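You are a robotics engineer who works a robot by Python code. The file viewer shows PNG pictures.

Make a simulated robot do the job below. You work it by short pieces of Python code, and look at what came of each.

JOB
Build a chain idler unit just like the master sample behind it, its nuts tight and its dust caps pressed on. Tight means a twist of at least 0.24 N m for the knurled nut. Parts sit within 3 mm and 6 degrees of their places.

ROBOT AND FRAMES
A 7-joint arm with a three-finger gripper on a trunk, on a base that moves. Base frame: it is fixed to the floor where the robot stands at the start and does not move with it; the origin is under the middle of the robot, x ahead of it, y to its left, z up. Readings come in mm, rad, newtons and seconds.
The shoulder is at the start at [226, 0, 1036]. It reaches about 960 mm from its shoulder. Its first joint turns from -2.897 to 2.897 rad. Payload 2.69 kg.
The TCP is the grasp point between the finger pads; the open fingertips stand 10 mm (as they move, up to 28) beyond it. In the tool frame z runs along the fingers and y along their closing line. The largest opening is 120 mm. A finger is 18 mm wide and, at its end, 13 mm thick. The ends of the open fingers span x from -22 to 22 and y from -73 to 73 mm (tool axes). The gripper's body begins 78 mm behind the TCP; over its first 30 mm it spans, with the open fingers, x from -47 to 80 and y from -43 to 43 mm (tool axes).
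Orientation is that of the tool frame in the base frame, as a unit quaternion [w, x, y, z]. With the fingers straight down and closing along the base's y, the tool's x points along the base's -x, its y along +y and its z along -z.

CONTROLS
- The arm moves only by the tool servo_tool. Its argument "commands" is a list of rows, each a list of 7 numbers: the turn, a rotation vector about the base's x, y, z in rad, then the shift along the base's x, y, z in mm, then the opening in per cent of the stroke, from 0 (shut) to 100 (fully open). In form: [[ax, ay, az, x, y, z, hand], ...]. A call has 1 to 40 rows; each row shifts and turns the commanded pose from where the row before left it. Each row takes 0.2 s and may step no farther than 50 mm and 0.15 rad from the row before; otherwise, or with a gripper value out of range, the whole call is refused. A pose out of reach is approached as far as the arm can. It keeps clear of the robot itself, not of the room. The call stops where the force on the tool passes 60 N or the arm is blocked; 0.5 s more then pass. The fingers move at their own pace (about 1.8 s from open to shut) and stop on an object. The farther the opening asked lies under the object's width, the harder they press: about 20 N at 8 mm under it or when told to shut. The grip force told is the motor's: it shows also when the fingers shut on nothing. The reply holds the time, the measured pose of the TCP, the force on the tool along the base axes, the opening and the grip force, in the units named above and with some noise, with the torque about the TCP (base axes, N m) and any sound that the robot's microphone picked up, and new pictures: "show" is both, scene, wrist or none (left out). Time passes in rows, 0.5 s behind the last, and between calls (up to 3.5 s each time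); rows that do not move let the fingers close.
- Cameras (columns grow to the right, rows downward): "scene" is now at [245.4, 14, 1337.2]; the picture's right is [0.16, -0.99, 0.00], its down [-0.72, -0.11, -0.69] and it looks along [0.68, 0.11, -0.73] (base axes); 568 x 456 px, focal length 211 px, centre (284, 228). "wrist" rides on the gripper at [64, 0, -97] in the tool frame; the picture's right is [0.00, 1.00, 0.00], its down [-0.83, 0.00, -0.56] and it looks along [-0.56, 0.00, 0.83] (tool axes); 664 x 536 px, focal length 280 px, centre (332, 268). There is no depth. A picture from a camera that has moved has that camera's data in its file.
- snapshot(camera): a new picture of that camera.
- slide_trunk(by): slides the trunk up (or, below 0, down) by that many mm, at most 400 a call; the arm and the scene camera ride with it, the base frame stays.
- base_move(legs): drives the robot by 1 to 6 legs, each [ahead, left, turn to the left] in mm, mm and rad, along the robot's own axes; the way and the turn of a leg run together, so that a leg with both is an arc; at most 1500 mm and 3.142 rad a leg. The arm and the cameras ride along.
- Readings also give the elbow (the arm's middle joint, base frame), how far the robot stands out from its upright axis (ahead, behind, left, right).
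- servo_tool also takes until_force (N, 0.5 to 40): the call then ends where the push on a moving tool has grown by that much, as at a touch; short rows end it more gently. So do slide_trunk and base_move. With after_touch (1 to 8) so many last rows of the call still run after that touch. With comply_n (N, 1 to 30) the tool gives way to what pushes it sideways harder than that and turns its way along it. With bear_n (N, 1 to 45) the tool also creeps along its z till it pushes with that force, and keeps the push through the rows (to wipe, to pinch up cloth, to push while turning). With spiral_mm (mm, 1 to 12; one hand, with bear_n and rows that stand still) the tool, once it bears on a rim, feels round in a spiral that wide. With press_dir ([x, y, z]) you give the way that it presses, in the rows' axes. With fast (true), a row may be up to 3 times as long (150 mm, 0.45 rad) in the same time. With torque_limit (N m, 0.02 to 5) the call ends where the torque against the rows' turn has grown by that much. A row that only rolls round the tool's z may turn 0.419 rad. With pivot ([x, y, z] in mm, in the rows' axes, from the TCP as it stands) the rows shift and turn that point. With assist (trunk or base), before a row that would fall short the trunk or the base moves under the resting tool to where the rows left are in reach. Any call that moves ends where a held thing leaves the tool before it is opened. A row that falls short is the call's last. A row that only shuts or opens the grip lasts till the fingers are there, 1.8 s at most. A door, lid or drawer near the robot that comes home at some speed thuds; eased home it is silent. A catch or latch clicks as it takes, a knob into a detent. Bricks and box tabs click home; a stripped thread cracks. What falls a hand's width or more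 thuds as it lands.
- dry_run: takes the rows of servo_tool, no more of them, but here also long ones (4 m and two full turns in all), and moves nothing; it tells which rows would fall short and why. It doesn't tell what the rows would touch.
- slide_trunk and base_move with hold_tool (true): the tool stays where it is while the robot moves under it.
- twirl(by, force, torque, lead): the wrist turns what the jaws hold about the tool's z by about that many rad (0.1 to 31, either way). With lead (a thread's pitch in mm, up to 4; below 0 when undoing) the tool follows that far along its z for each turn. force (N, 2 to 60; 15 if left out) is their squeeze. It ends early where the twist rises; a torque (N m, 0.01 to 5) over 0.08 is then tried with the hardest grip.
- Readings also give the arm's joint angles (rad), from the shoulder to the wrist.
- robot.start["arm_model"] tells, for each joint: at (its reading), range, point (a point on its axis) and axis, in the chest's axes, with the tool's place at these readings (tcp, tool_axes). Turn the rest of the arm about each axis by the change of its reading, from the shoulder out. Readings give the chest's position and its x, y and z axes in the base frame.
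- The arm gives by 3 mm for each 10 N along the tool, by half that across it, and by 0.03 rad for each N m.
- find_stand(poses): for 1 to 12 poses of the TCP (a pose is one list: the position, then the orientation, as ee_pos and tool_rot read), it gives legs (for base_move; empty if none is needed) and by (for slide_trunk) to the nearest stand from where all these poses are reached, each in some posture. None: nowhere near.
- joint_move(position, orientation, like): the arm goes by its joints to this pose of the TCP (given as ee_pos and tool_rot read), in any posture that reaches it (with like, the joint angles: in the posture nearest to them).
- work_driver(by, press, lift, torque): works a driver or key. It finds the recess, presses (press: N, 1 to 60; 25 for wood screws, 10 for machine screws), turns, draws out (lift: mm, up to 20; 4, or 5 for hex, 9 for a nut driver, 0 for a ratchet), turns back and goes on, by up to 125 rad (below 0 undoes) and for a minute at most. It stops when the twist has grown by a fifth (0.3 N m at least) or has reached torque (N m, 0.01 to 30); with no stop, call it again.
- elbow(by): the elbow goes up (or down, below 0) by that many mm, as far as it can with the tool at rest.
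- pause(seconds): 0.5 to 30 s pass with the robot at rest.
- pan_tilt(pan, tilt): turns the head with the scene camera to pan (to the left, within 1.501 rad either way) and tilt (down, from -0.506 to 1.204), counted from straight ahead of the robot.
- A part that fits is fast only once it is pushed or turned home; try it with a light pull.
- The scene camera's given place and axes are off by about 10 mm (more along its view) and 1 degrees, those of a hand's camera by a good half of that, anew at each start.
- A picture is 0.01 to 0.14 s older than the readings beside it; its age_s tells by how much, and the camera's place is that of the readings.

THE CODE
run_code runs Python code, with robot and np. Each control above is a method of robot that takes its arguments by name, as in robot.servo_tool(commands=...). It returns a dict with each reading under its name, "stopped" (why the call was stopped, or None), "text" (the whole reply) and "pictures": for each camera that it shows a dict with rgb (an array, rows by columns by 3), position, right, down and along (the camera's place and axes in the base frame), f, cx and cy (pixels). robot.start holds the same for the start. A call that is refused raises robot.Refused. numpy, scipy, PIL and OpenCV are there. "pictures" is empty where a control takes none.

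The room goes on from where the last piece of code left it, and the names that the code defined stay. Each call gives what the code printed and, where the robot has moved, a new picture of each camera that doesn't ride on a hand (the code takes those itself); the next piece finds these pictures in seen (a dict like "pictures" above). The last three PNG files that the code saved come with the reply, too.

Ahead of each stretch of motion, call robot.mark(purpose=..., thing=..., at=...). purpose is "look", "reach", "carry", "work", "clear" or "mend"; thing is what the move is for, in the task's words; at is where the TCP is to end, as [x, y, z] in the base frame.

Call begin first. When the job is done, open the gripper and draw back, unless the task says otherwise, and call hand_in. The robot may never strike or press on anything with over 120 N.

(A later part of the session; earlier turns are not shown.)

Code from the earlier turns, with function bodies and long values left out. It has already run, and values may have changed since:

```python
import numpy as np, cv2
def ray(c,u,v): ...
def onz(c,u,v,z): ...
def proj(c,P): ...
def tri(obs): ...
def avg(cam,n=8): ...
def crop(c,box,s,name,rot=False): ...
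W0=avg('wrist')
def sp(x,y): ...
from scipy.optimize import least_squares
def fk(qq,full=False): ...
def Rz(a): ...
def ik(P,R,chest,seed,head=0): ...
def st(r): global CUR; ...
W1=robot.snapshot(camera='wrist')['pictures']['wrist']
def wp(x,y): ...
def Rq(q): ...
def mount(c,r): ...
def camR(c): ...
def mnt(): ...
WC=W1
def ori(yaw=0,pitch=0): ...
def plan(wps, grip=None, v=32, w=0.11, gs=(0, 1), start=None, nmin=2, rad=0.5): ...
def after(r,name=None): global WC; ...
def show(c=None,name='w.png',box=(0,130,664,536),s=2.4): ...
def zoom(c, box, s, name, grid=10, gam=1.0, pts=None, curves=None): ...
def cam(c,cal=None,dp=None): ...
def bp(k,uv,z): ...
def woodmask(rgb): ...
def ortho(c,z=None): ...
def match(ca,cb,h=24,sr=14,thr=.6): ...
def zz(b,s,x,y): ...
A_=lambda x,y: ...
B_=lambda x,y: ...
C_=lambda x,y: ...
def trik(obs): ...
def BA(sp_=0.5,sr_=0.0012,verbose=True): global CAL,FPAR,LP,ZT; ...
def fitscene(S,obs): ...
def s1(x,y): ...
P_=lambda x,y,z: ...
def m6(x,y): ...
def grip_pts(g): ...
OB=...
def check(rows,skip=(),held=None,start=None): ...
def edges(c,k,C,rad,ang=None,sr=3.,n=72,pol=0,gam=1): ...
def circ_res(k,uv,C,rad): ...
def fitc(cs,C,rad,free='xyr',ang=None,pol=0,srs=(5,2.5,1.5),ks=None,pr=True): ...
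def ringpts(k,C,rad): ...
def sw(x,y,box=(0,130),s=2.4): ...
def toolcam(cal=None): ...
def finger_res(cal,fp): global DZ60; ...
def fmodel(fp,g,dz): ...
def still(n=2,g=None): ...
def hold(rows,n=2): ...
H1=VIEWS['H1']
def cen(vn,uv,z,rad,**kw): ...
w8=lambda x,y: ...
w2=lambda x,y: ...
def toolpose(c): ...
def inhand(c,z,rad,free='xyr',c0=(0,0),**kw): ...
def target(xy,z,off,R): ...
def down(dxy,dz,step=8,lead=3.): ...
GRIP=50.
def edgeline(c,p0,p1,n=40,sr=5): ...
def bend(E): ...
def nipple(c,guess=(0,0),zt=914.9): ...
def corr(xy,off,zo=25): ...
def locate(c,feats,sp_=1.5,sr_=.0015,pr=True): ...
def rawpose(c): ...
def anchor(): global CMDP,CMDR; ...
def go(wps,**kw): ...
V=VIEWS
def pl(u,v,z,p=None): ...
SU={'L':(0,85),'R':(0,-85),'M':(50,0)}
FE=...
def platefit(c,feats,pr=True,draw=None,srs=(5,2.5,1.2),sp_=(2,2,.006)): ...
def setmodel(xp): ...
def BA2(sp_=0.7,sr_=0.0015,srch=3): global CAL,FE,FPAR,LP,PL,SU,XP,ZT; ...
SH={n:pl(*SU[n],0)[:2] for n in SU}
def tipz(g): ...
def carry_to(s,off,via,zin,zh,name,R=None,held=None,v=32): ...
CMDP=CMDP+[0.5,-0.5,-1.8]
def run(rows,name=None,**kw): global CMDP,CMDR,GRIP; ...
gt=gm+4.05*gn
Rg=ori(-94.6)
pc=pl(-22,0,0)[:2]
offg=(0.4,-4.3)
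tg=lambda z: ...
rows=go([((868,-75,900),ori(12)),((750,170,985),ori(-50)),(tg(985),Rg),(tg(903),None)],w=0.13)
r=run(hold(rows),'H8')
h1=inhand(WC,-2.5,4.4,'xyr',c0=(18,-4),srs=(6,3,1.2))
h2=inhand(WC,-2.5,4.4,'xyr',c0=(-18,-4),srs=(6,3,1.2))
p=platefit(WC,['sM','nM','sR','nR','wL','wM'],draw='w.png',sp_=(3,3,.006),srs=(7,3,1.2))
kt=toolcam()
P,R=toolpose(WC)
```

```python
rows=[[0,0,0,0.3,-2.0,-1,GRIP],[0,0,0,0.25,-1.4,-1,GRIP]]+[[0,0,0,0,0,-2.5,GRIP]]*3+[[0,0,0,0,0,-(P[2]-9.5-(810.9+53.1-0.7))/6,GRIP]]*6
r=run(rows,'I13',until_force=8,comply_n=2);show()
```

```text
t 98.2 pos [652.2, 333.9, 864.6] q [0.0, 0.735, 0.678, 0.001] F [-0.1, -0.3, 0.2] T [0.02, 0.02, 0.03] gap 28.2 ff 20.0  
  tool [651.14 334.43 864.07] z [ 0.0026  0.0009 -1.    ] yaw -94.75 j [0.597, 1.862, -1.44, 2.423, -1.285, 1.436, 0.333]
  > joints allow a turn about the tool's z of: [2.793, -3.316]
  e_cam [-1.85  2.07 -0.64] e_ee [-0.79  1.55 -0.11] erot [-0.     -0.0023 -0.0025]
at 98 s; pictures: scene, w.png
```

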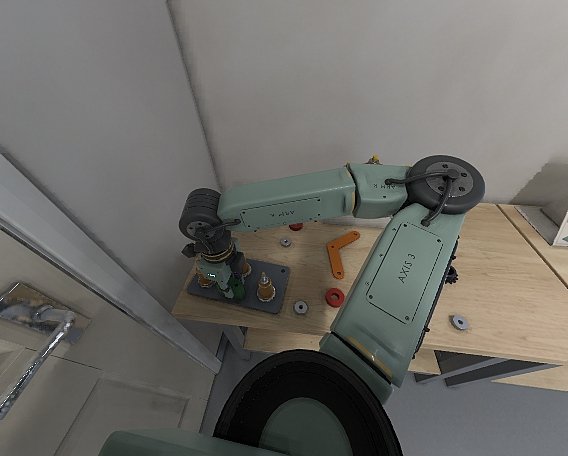

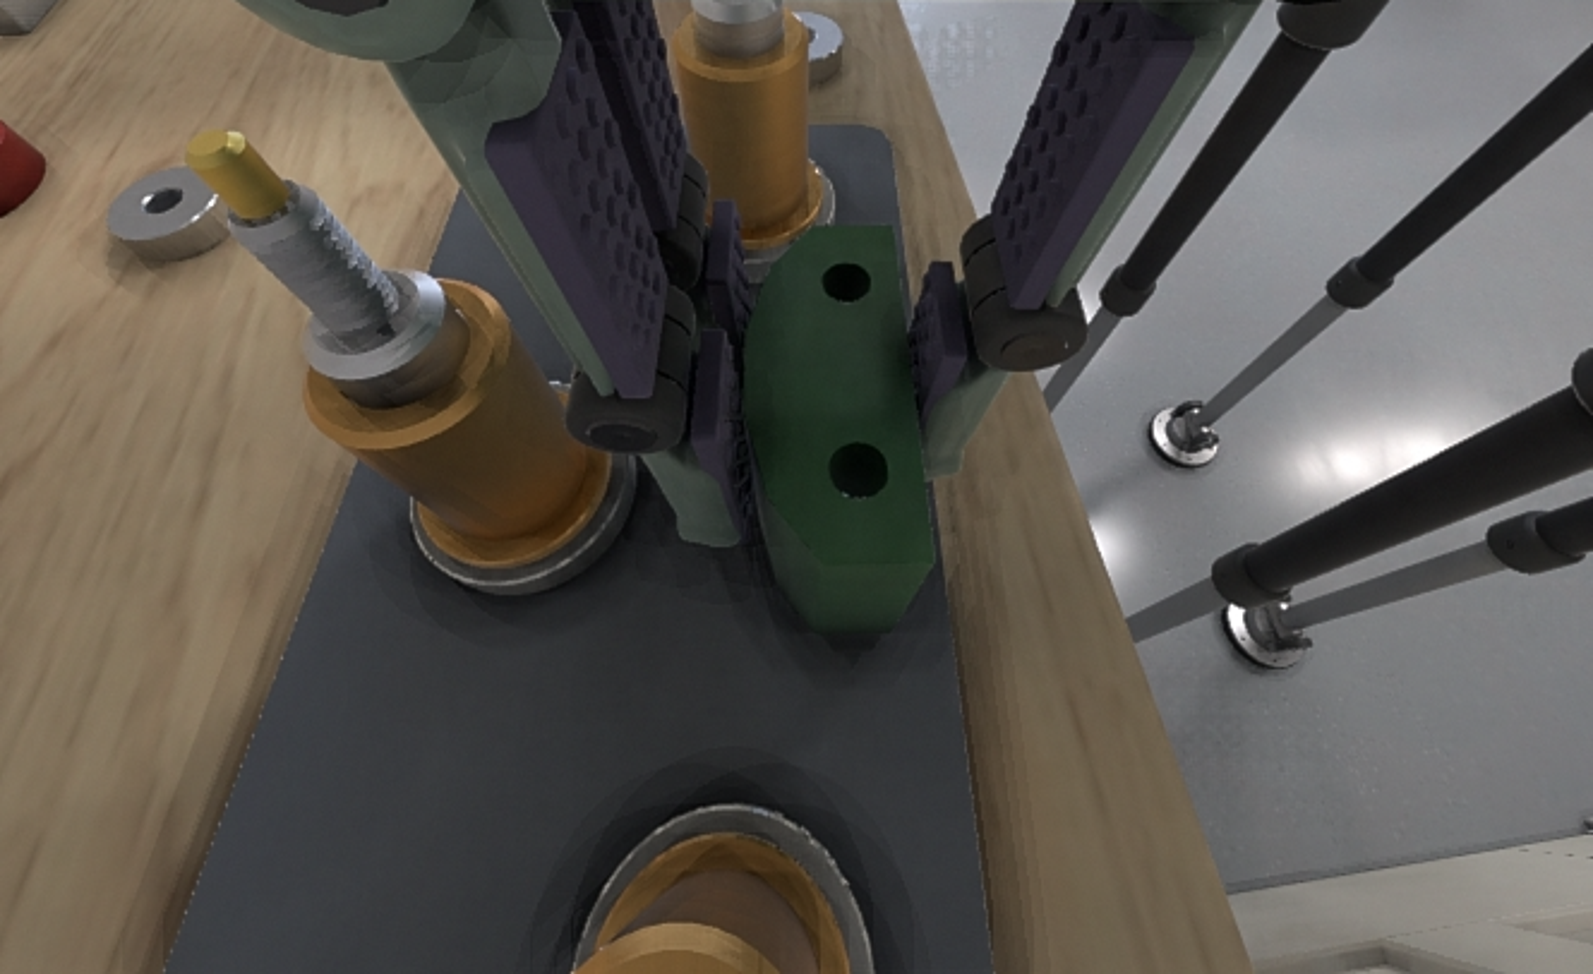

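```python
robot.mark(purpose='clear',thing='chain guide',at=[652,335,950])
r=run(still(1,38),'I14')
p=platefit(WC,['sM','nM','wL','wM'],sp_=(3,3,.006),srs=(7,3,1.2));fitc(WC,pl(-22,18,866.5,p),4.45,'xyz',srs=(4,2,1.2));print(pl(-22,18,866.5,p))
G7=V['G7'];k7=cam(G7)
sB,_=fitc([G7,V['M1'],W1],bp(k7,sw(1370,328),846),16.1,'xyzr',srs=(4,2,1.2))
fitc([G7],sB[:3],23,'r',ang=(-110,0),srs=(4,2,1.2))
sA,_=fitc([V['G4'],H1],[1028,398,846],16.1,'xyzr',srs=(3,2,1.2))
sC,_=fitc([W0],bp(cam(W0),(293.5,331.5),846),16.1,'xy',srs=(3,2,1.2))
zoom(G7,(15,170,200,320),8,'w.png',gam=.55,curves=[ringpts(k7,[sB[0],sB[1],z],rr) for z,rr in ((sB[2],23.1),(sB[2]-12,23.1),(sB[2]-12,35),(799.1,19))])
zoom(W0,(265,300,350,400),10,'a.png',gam=.55,curves=[ringpts(cam(W0),sC,16.1),ringpts(cam(W0),sB,16.1)])
```

```text
t 98.7 pos [652.3, 333.9, 864.5] q [0.0, 0.735, 0.678, 0.001] F [-0.1, -0.5, 0.9] T [-0.01, -0.02, 0.02] gap 37.4 ff 0.1  
  tool [651.28 334.44 864.07] z [ 0.0027  0.0011 -1.    ] yaw -94.75 j [0.597, 1.861, -1.44, 2.423, -1.285, 1.436, 0.333]
  > mean force: [-0.06, 0.15, -0.35]
  > joints allow a turn about the tool's z of: [2.793, -3.316]
  e_cam [-0.92  1.   -0.53] e_ee [ 0.1   0.46 -0.1 ] erot [ 0.0003 -0.0017 -0.0017]
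plate [668.5897 334.0658  -0.0705] [-0.0028  0.0008 -0.0004] {'sM': (21, 0.49), 'nM': (29, 0.28), 'wL': (28, 0.27), 'wM': (24, 0.38)} tool [651.31 334.52 864.01]
circle [648.32 354.13 867.72   4.45] n 72 mad 0.11
[647.91197479 353.5704293  866.5       ]
circle [ 910.94 -175.28  847.3    16.06] n 216 mad 0.19
circle [ 910.94 -175.28  847.3    23.14] n 72 mad 0.22
circle [1028.03  398.09  845.86   16.09] n 143 mad 0.21
circle [ 784.24 -223.68  846.     16.1 ] n 31 mad 0.18
at 99 s; pictures: scene, w.png, a.png
```

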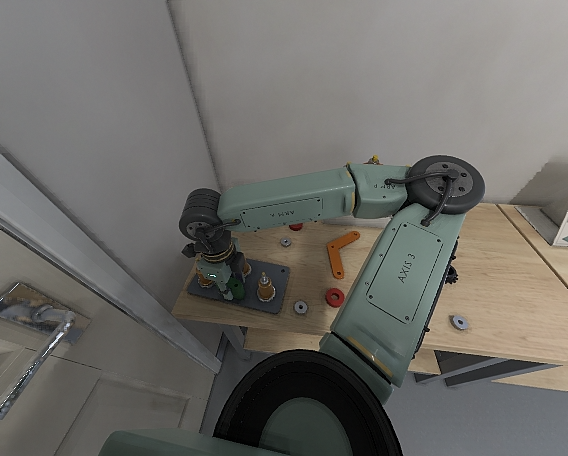

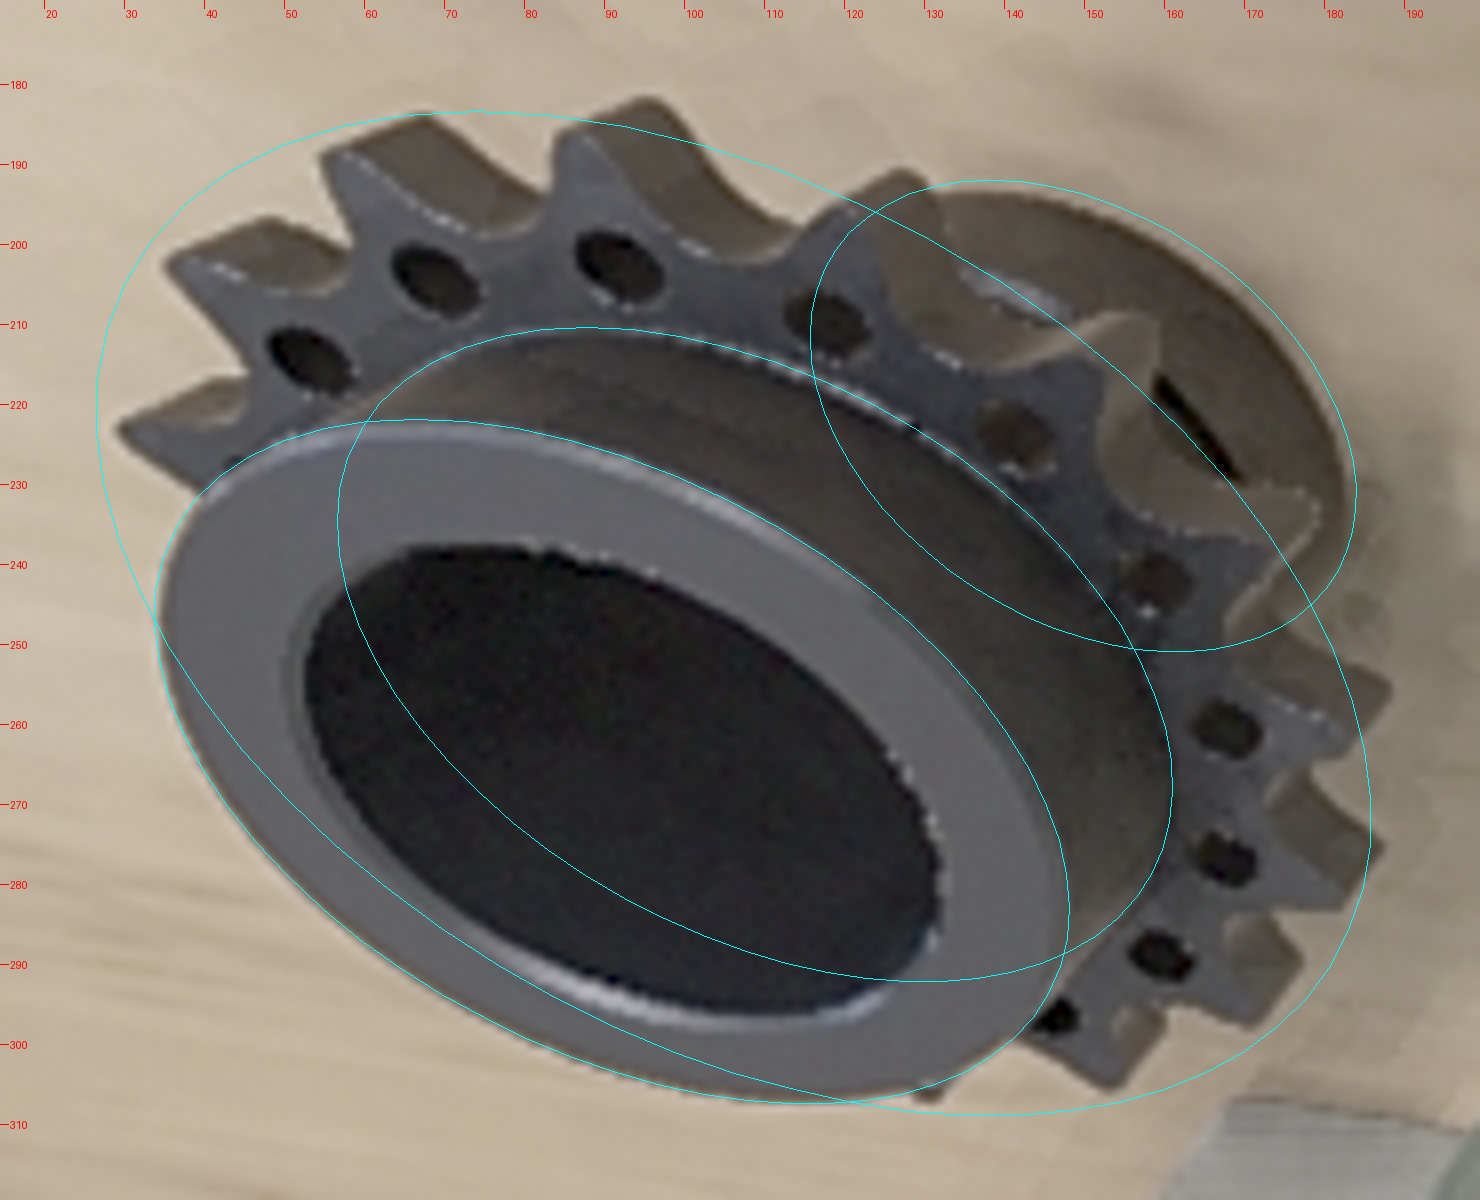

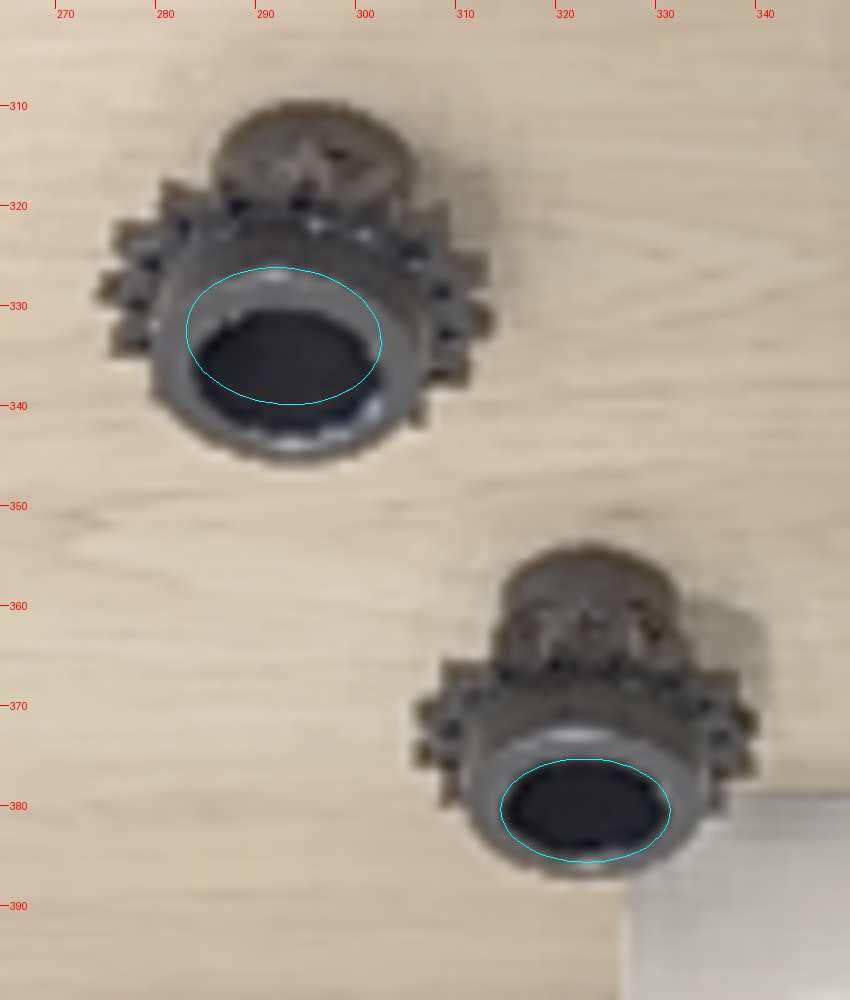

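```python
sC,_=fitc([W0],bp(cam(W0),(293.3,336.5),847),16.1,'xy',srs=(2,1.2))
OB['sprB']=(sB[0],sB[1],34,848);OB['sprC']=(sC[0],sC[1],34,848)
for v_ in (-18,0,18): OB['guide%d'%v_]=(*pl(-18,v_,0)[:2],14,867)
CMDP=CMDP+[1,-1,0]
rows=go([((CMDP[0],CMDP[1],950),None),((720,215,975),ori(-80)),((850,-80,955),ori(-42)),((sB[0],sB[1],905),ori(-30)),((sB[0],sB[1],866.2),None)],grip=60,gs=(.25,.7))
check(rows,skip=['sprB'])
robot.mark(purpose='reach',thing='sprocket',at=[911,-175,866])
r=run(hold(rows,1)+still(1,30)+still(2,30),'G8');show()
a=inhand(WC,19,16.1,'xyz')
```

```text
circle [ 791.95 -223.54  847.     16.1 ] n 72 mad 0.3
rows 24 clear [((3.9, 0), 'guide0'), ((3.9, 23), 'box'), ((4.3, 0), 'guide-18'), ((4.3, 0), 'guide18'), ((14.1, 0), 'shM'), ((21.2, 1), 'buM')] every row is in reach
t 105.0 pos [909.3, -174.7, 865.3] q [0.0, 0.257, 0.966, -0.001] F [0.6, -0.4, 0.2] T [-0.01, 0.03, -0.01] gap 45.8 ff 20.0  
  tool [ 909.36 -174.41  866.2 ] z [-0.0018 -0.0021 -1.    ] yaw -29.65 j [1.251, 1.648, -1.494, 1.381, -1.513, 1.663, -2.489]
  > mean force: [-0.18, -0.28, -0.05]
  > joints allow a turn about the tool's z of: [5.585, -0.524]
  e_cam [-1.57  0.87 -0.  ] e_ee [-1.64  0.58 -0.9 ] erot [-0.0021  0.0018  0.006 ]
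circle [ 0.43  0.15 15.34 16.1 ] n 62 mad 0.28
at 105 s; pictures: scene, w.png
```

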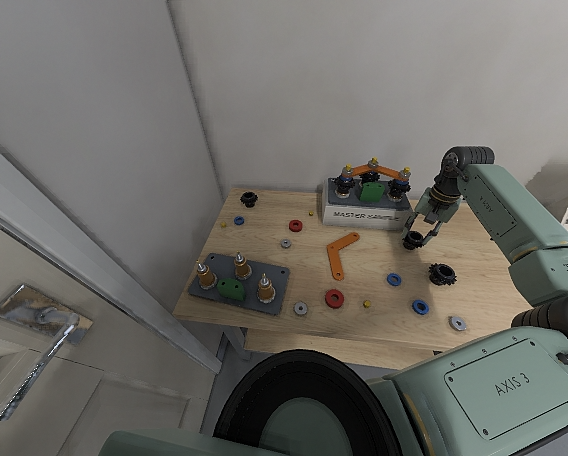

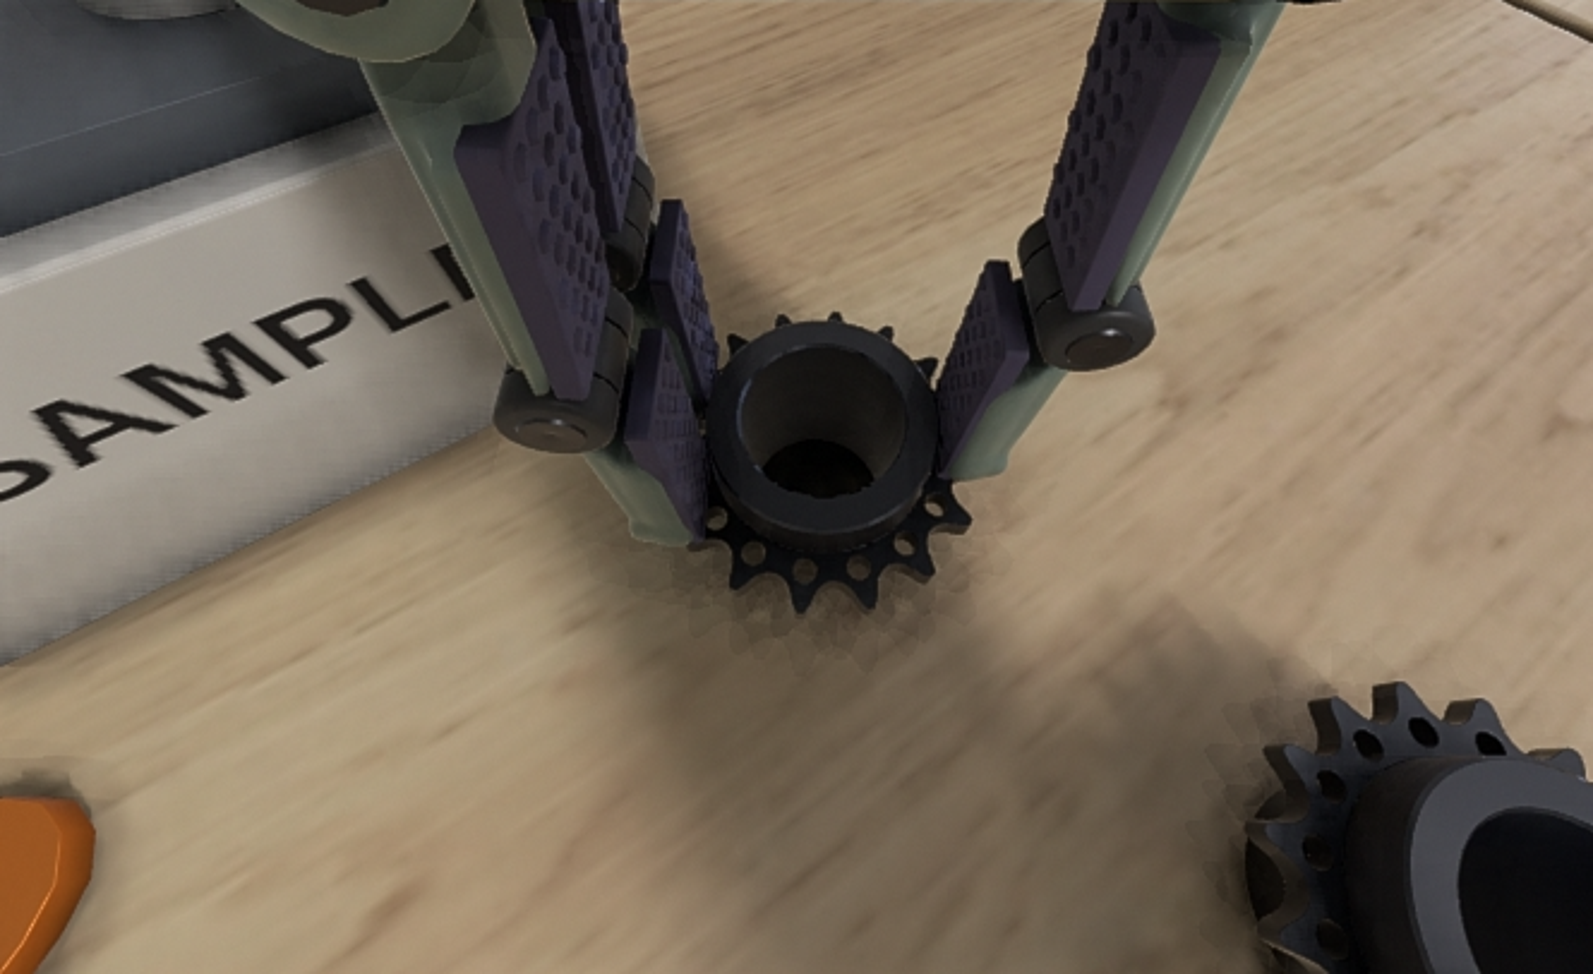

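```python
def sprhand(c,draw=None):
    kt=toolcam();x=np.array([0,0.3,18.5])
    for sr in (4,2,1.2):
        E=[(edges(c,kt,x,23.1,(130,230),sr,n=40),23.1,0),(edges(c,kt,x,16.1,(-70,70),sr,n=40),16.1,0),(edges(c,kt,x+[0,0,.5],23.1,(-60,60),sr,n=30),23.1,.5)]
        x=least_squares(lambda x:np.concatenate([circ_res(kt,e,x+[0,0,dz],rr) for e,rr,dz in E if len(e)]),x,loss='cauchy',f_scale=.4).x
    print('sprocket in hand',x.round(2))
    if draw: zoom(c,(250,130,400,290),7,draw,gam=.5,curves=[ringpts(kt,x,23.1),ringpts(kt,x,16.1)])
    return x
a=sprhand(WC,'a.png')
sC,_=fitc([WC,W0],sC[:3],16.1,'xy',srs=(4,2,1.2))
del OB['sprB']
tg=lambda z:target(SH['M'],z,a,ori(0))
rows=go([((900,-168,915),None),((790,130,998),ori(-15)),(tg(996),ori(0)),(tg(948),None)],v=28);check(rows,skip=['shM','buM'],held=(34,67))
```

```text
sprocket in hand [-1.46 -0.3  20.24]
circle [ 792.35 -224.03  847.     16.1 ] n 99 mad 0.42
rows 25 clear [((2.6, 0), 'box'), ((4.1, 0), 'table'), ((22.5, 24), 'guide0')] every row is in reach
at 105 s; pictures: scene, a.png
```

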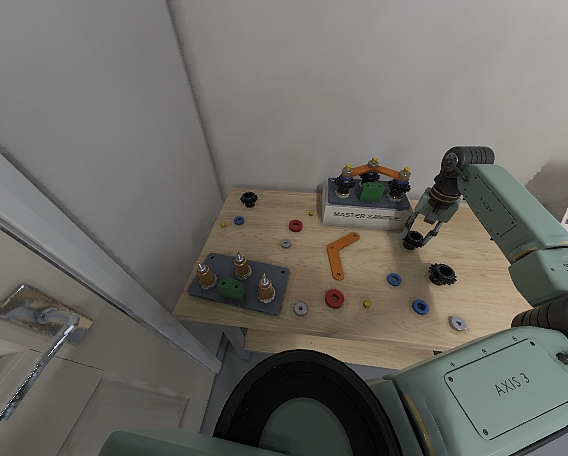

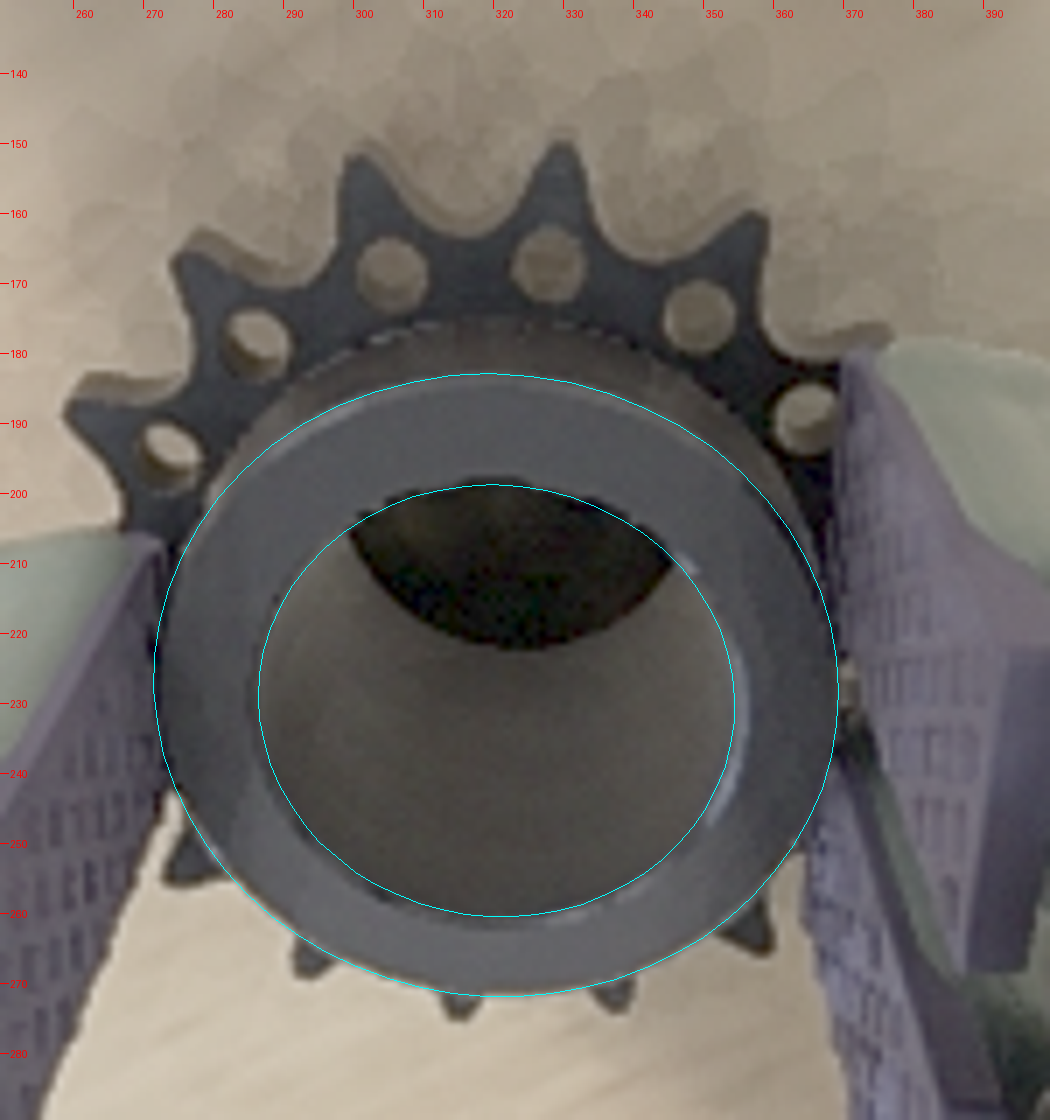

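```python
b0=inhand(WC,67,15.9,'xy',ang=(140,220))
robot.mark(purpose='carry',thing='sprocket',at=[720,331,890])
r=run(hold(rows),'H9');show()
a=sprhand(WC)
FE['gL']=((-22,18,866.6),4.45,None);FE['gR']=((-22,-18,866.6),4.45,None)
p=platefit(WC,['hL','hR','sL','sR','nL','nR'])
print(fitc(WC,pl(-22,18,866.5,p),4.45,'z',srs=(3,2,1.2))[0],fitc(WC,pl(-22,-18,866.5,p),4.45,'z',srs=(3,2,1.2))[0])
d=corr(pl(*SU['M'],0,p)[:2],a,67);print(d)
```

```text
circle [-1.88 -0.04 67.   15.9 ] n 72 mad 0.08
t 110.6 pos [720.4, 331.6, 948.6] q [-0.001, 0.0, 1.0, 0.001] F [0.0, 0.2, -2.0] T [0.0, 0.0, -0.01] gap 45.8 ff 20.0  
  tool [719.05 331.67 948.88] z [-0.0021  0.0002 -1.    ] yaw -0.01 j [0.62, 1.868, -1.29, 2.18, -1.168, 1.62, -1.531]
  > mean force: [0.07, -0.16, -2.94]
  > joints allow a turn about the tool's z of: [4.538, -1.571]
  e_cam [0.09 0.71 0.88] e_ee [1.44 0.65 0.6 ] erot [ 0.0002  0.0021 -0.0003]
sprocket in hand [-1.4  -0.24 20.11]
plate [669.7289 333.9659  -0.0707] [-0.3132  0.0002 -0.0009] {'hL': (36, 0.12), 'hR': (36, 0.07), 'sL': (36, 0.11), 'sR': (36, 0.08), 'nL': (36, 0.16), 'nR': (36, 0.18)} tool [719.13 331.68 948.63]
circle [649.06 353.48 866.41   4.45] n 67 mad 0.4
circle [646.51 317.57 866.35   4.45] n 63 mad 0.26
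[649.05608864 353.4757562  866.40616791   4.45      ] [646.5117259  317.5657824  866.34721672   4.45      ]
[-0.80838595 -1.03922137]
at 111 s; pictures: scene, w.png
```

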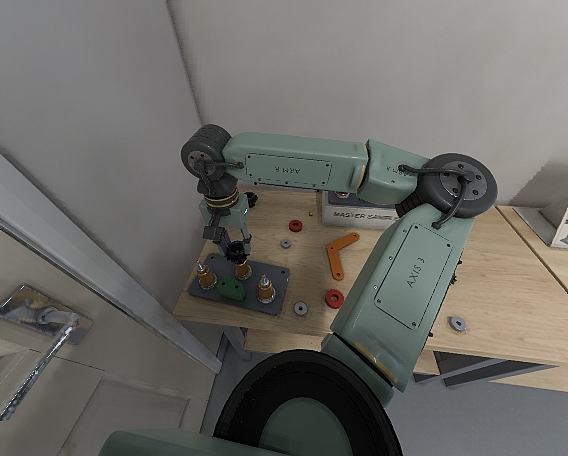

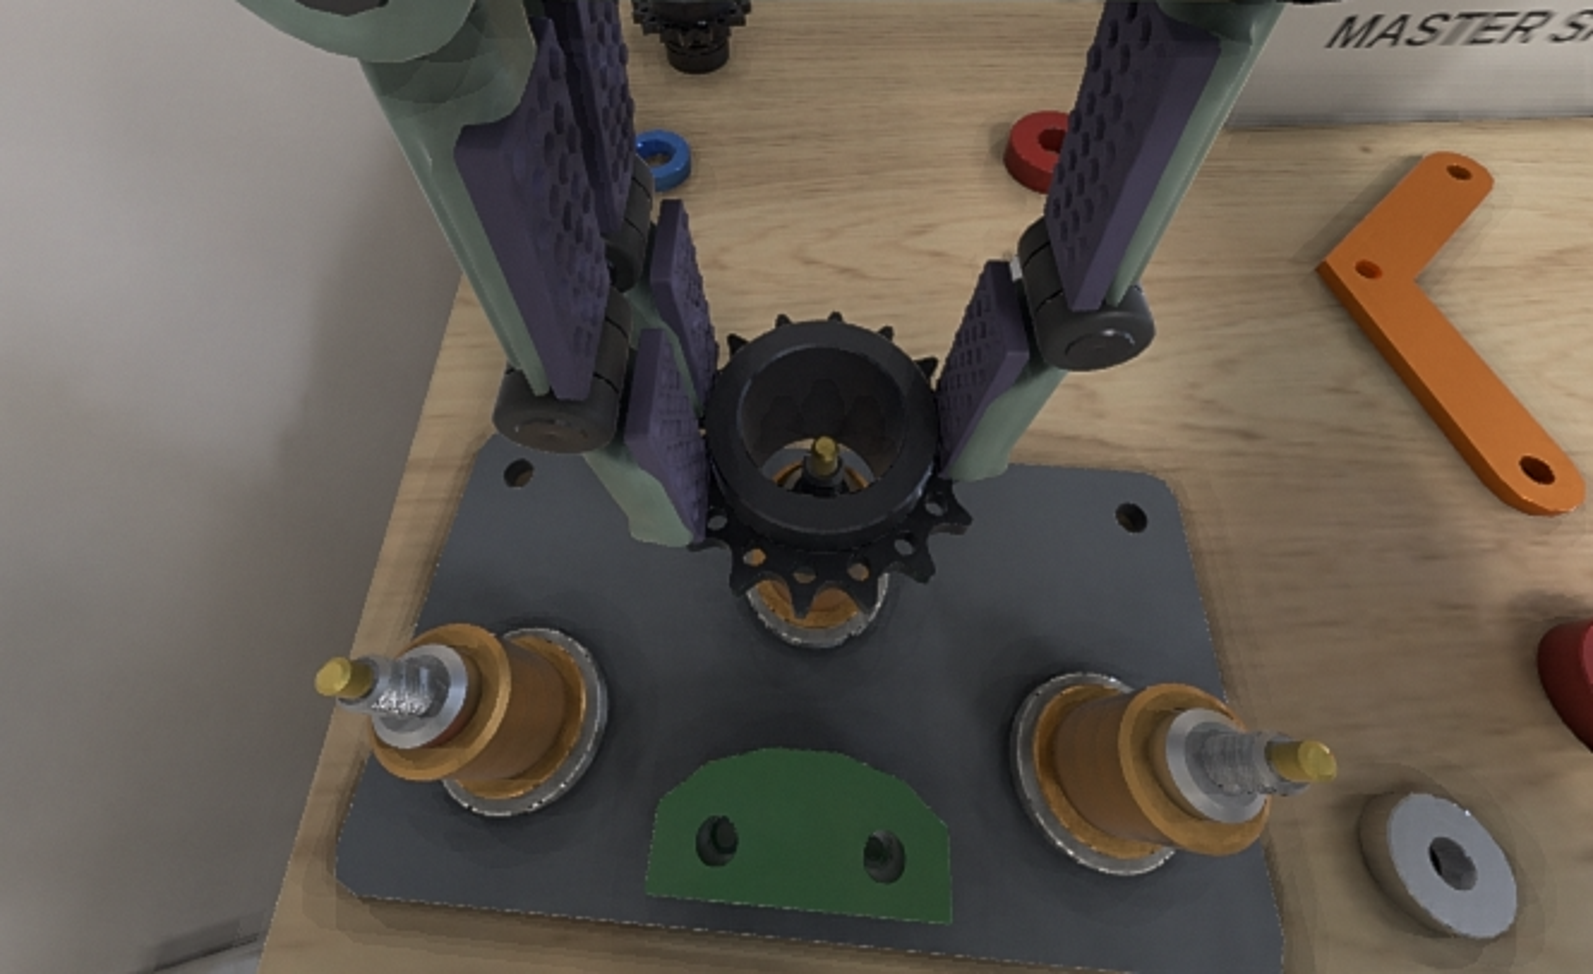

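```python
P,R=toolpose(WC)
r=run(down((-1.0,-1.0),P[2]-888.3),'I15',until_force=9,comply_n=2);show();a=sprhand(WC)
```

```text
t 113.9 pos [719.6, 331.2, 891.2] q [-0.001, 0.0, 1.0, 0.0] F [0.4, 0.7, -3.1] T [-0.02, -0.02, 0.02] gap 45.8 ff 19.8 STOP stopped in row 9: the force on the tool changed by as much as was asked; the commanded pose now lies on the row's line, as far along as the tool got
  tool [718.35 332.27 891.98] z [-0.0004  0.0013 -1.    ] yaw 0.01 j [0.614, 1.806, -1.414, 2.238, -1.29, 1.545, -1.504]
  > joints allow a turn about the tool's z of: [4.538, -1.571]
  > stopped in row 9: the force on the tool changed by as much as was asked; the commanded pose now lies on the row's line, as far along as the tool got
  e_cam [0.17 2.11 4.08] e_ee [1.41 1.04 3.31] erot [ 0.0012 -0.0003  0.0002]
sprocket in hand [-1.27 -0.36 19.97]
at 114 s; pictures: scene, w.png
```

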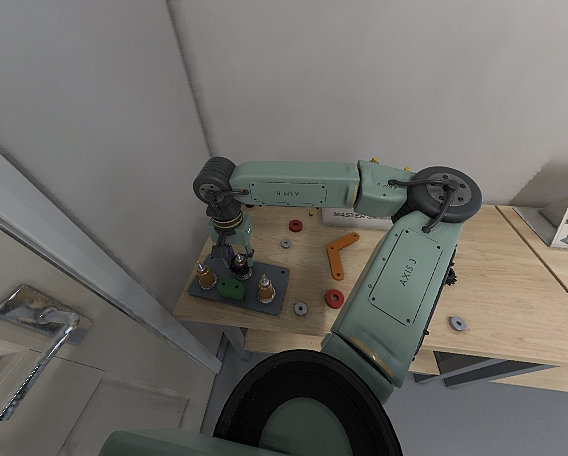

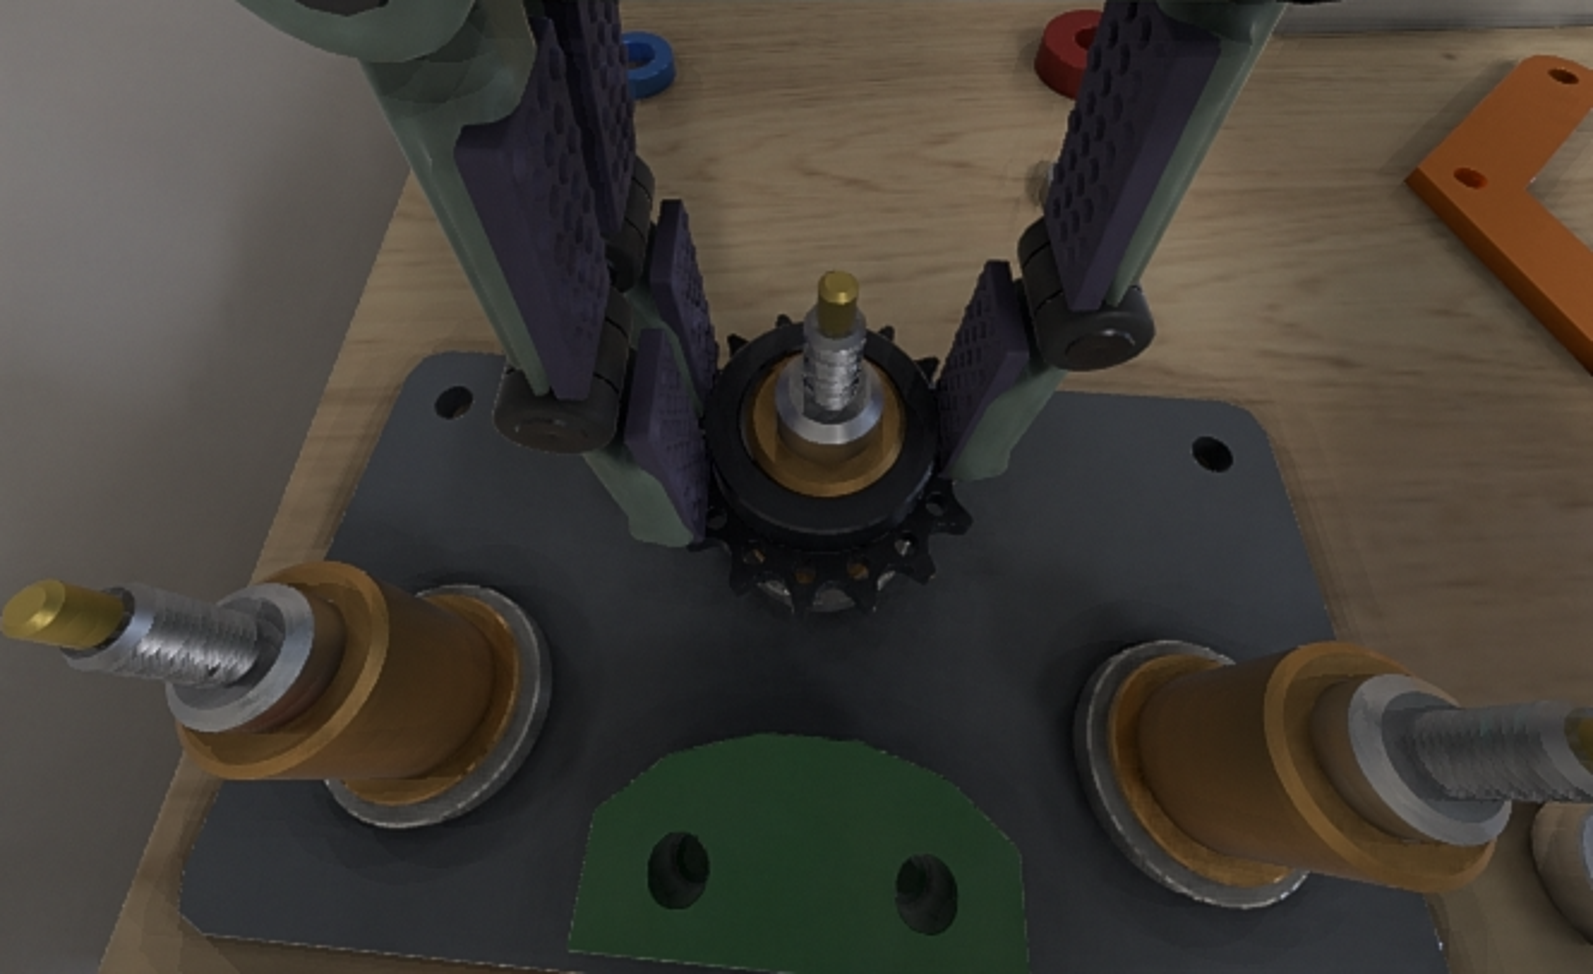

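```python
robot.mark(purpose='clear',thing='sprocket',at=[719,331,950])
r=run(still(1,58),'I16')
p=platefit(WC,['hL','hR','sL','sR','sM','nM']);fitc(WC,pl(*SU['M'],871,p),23.1,'z',ang=(130,230),srs=(3,2,1.2))
OB['spM']=(*SH['M'],34,860);OB['hubM']=(*SH['M'],23,872)
rows=go([((CMDP[0],CMDP[1],950),None),((750,200,965),ori(-8)),((785,-130,950),ori(-27)),((sC[0],sC[1],905),ori(-30)),((sC[0],sC[1],866.2),None)],grip=60)
check(rows,skip=['sprC'])
```

```text
t 114.4 pos [719.7, 331.3, 891.2] q [-0.001, 0.0, 1.0, 0.001] F [-0.9, 0.5, -0.5] T [-0.01, 0.0, 0.0] gap 58.2 ff 0.1  
  tool [718.47 332.26 891.95] z [-0.0006  0.0014 -1.    ] yaw 0.01 j [0.614, 1.806, -1.415, 2.238, -1.29, 1.545, -1.504]
  > mean force: [-0.44, -0.31, -0.32]
  > joints allow a turn about the tool's z of: [4.538, -1.571]
  e_cam [-0.51  0.52  0.36] e_ee [ 0.72 -0.44 -0.39] erot [ 0.0001  0.0002 -0.    ]
plate [669.6928 334.6928  -0.0705] [ 0.25    0.     -0.0003] {'hL': (10, 0.33), 'hR': (36, 0.09), 'sL': (36, 0.06), 'sR': (36, 0.07), 'sM': (36, 0.09), 'nM': (36, 0.08)} tool [718.5  332.26 892.22]
circle [719.61 331.17 871.95  23.1 ] n 43 mad 0.34
rows 23 clear [((4.4, 0), 'hubM'), ((10.4, 0), 'spM'), ((11.4, 0), 'buM'), ((15.5, 3), 'shM')] every row is in reach
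at 114 s; pictures: scene
```

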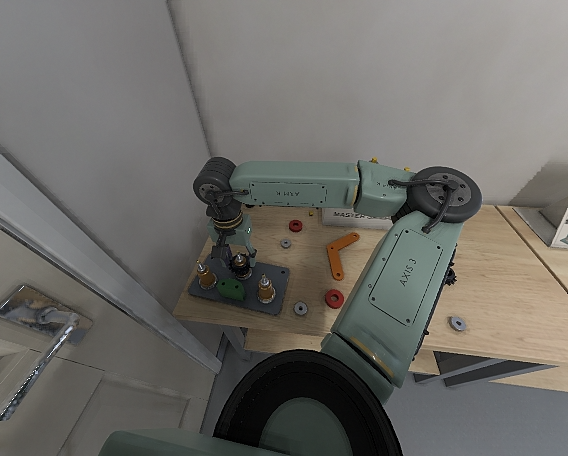

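```python
robot.mark(purpose='reach',thing='sprocket',at=[792,-224,866])
r=run(hold(rows,1)+still(1,30)+still(2,30),'G9');show(name='a.png',s=1.6)
a=sprhand(WC);b0=inhand(WC,67.3,15.9,'xy',ang=(140,220))
assert 44<r['finger_gap']<48 and abs(a[0])<3 and abs(a[1])<2 and 17<a[2]<23
del OB['sprC']
robot.mark(purpose='carry',thing='sprocket',at=[665,249,891])
tg=lambda z:target(SH['R'],z,(a+b0[:3])/2,ori(0))
rows=go([((788,-215,915),None),((715,90,998),ori(-12)),(tg(996),ori(0)),(tg(948),None)],v=28);check(rows,skip=['shR','buR'],held=(34,67))
```

```text
t 121.0 pos [792.4, -226.9, 867.9] q [0.0, 0.258, 0.966, -0.002] F [0.2, 1.4, 2.5] T [-0.01, 0.02, 0.01] gap 45.4 ff 20.2  
  tool [ 792.26 -226.56  869.44] z [ 0.0016 -0.006  -1.    ] yaw -30.02 j [1.59, 1.677, -1.497, 1.656, -1.461, 1.634, -2.546]
  > mean force: [0.27, 0.31, 0.28]
  > joints allow a turn about the tool's z of: [5.061, -0.349]
  e_cam [-0.09 -2.54  3.24] e_ee [ 0.05 -2.87  1.7 ] erot [-0.006  -0.0016 -0.0004]
sprocket in hand [ 2.05  0.73 17.26]
circle [ 1.82 -0.01 67.3  15.9 ] n 68 mad 0.12
rows 23 clear [((7.2, 0), 'table')] every row is in reach
at 121 s; pictures: scene, a.png
```

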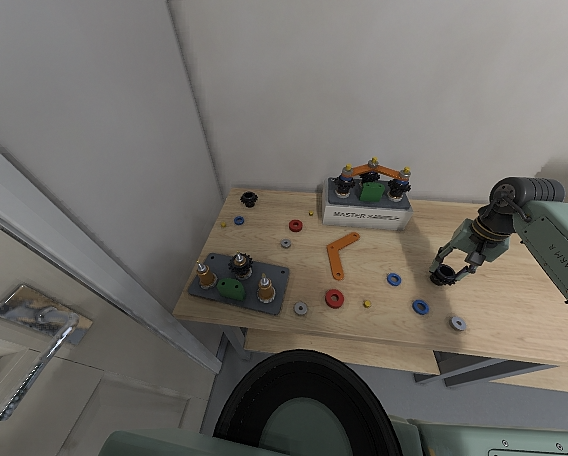

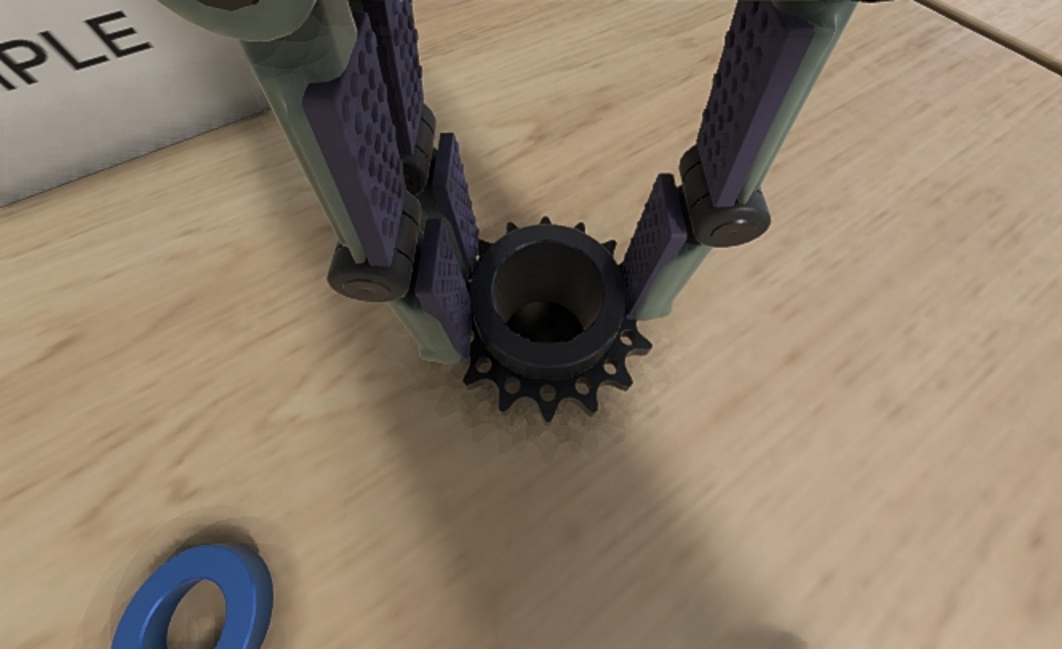

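```python
kt=toolcam()
x1=inhand(WC,21.5,23.1,'xyz',c0=(0.5,0),srs=(3,2,1.2));x2_=inhand(WC,21.5,23.1,'xy',c0=(0.5,0),ang=(130,230),srs=(3,2,1.2))
zoom(WC,(250,130,400,290),7,'a.png',gam=.5,curves=[ringpts(kt,x1,23.1),ringpts(kt,x1,16.1)])
```

```text
circle [ 1.49  0.01 21.99 23.1 ] n 62 mad 0.27
circle [ 1.88 -0.03 21.5  23.1 ] n 65 mad 0.16
at 121 s; pictures: a.png
```

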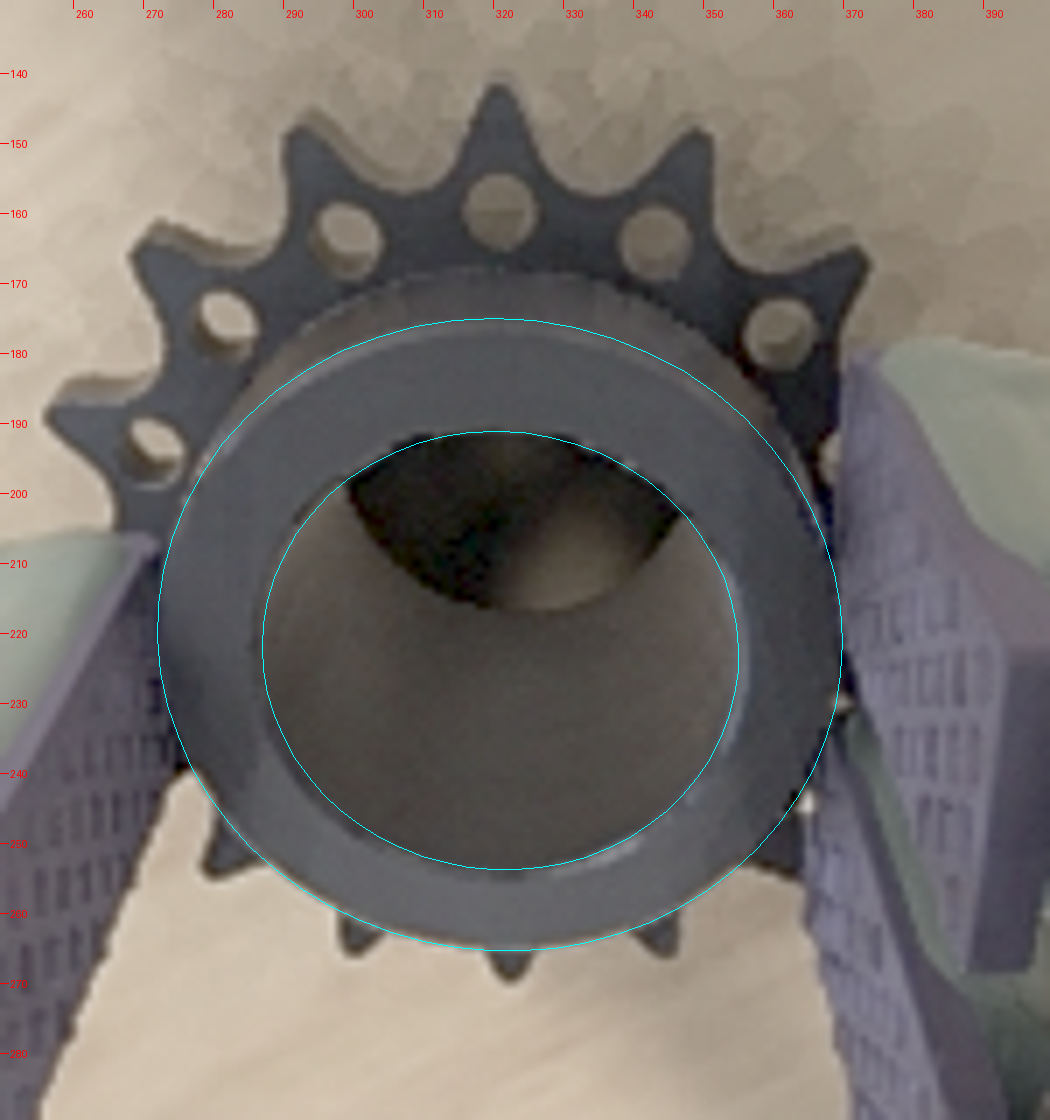

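```python
robot.mark(purpose='mend',thing='sprocket',at=[791,-226,865])
rows=still(1,52)+[[0,0,0,-0.6,0.4,-2,52/1.2],[0,0,0,-0.5,0.3,-1.5,52/1.2]]+still(1,52)+still(3,30)
r=run(rows,'G10')
def sprhand(c,z0=19.5,draw=None):
    kt=toolcam();x=inhand(c,z0,23.1,'xy',ang=(140,220),srs=(6,3,1.2),pr=False)
    x=inhand(c,z0,23.1,'xyz',c0=x[:2],srs=(1.8,1.2))[:3]
    if draw: zoom(c,(250,130,400,290),5,draw,gam=.5,curves=[ringpts(kt,x,23.1),ringpts(kt,x,16.1)])
    return x
a=sprhand(WC,draw='a.png');b0=inhand(WC,a[2]+47.5,15.9,'xy',ang=(140,220))
```

```text
t 123.3 pos [793.3, -224.1, 863.6] q [0.002, 0.26, 0.966, -0.001] F [-0.1, -0.2, 3.0] T [0.07, 0.0, -0.05] gap 45.4 ff 19.9  
  tool [ 790.57 -223.19  862.18] z [ 0.0005 -0.0022 -1.    ] yaw -30.1 j [1.593, 1.67, -1.503, 1.665, -1.466, 1.627, -2.541]
  > mean force: [-0.16, -0.11, 2.58]
  > joints allow a turn about the tool's z of: [5.236, -0.349]
  e_cam [-0.66  2.84 -2.99] e_ee [ 2.07  1.93 -1.57] erot [ 0.0038  0.0011 -0.0014]
circle [-1.43  0.01 19.42 23.1 ] n 54 mad 0.24
circle [-1.51 -0.03 66.92 15.9 ] n 64 mad 0.12
at 123 s; pictures: scene, a.png
```

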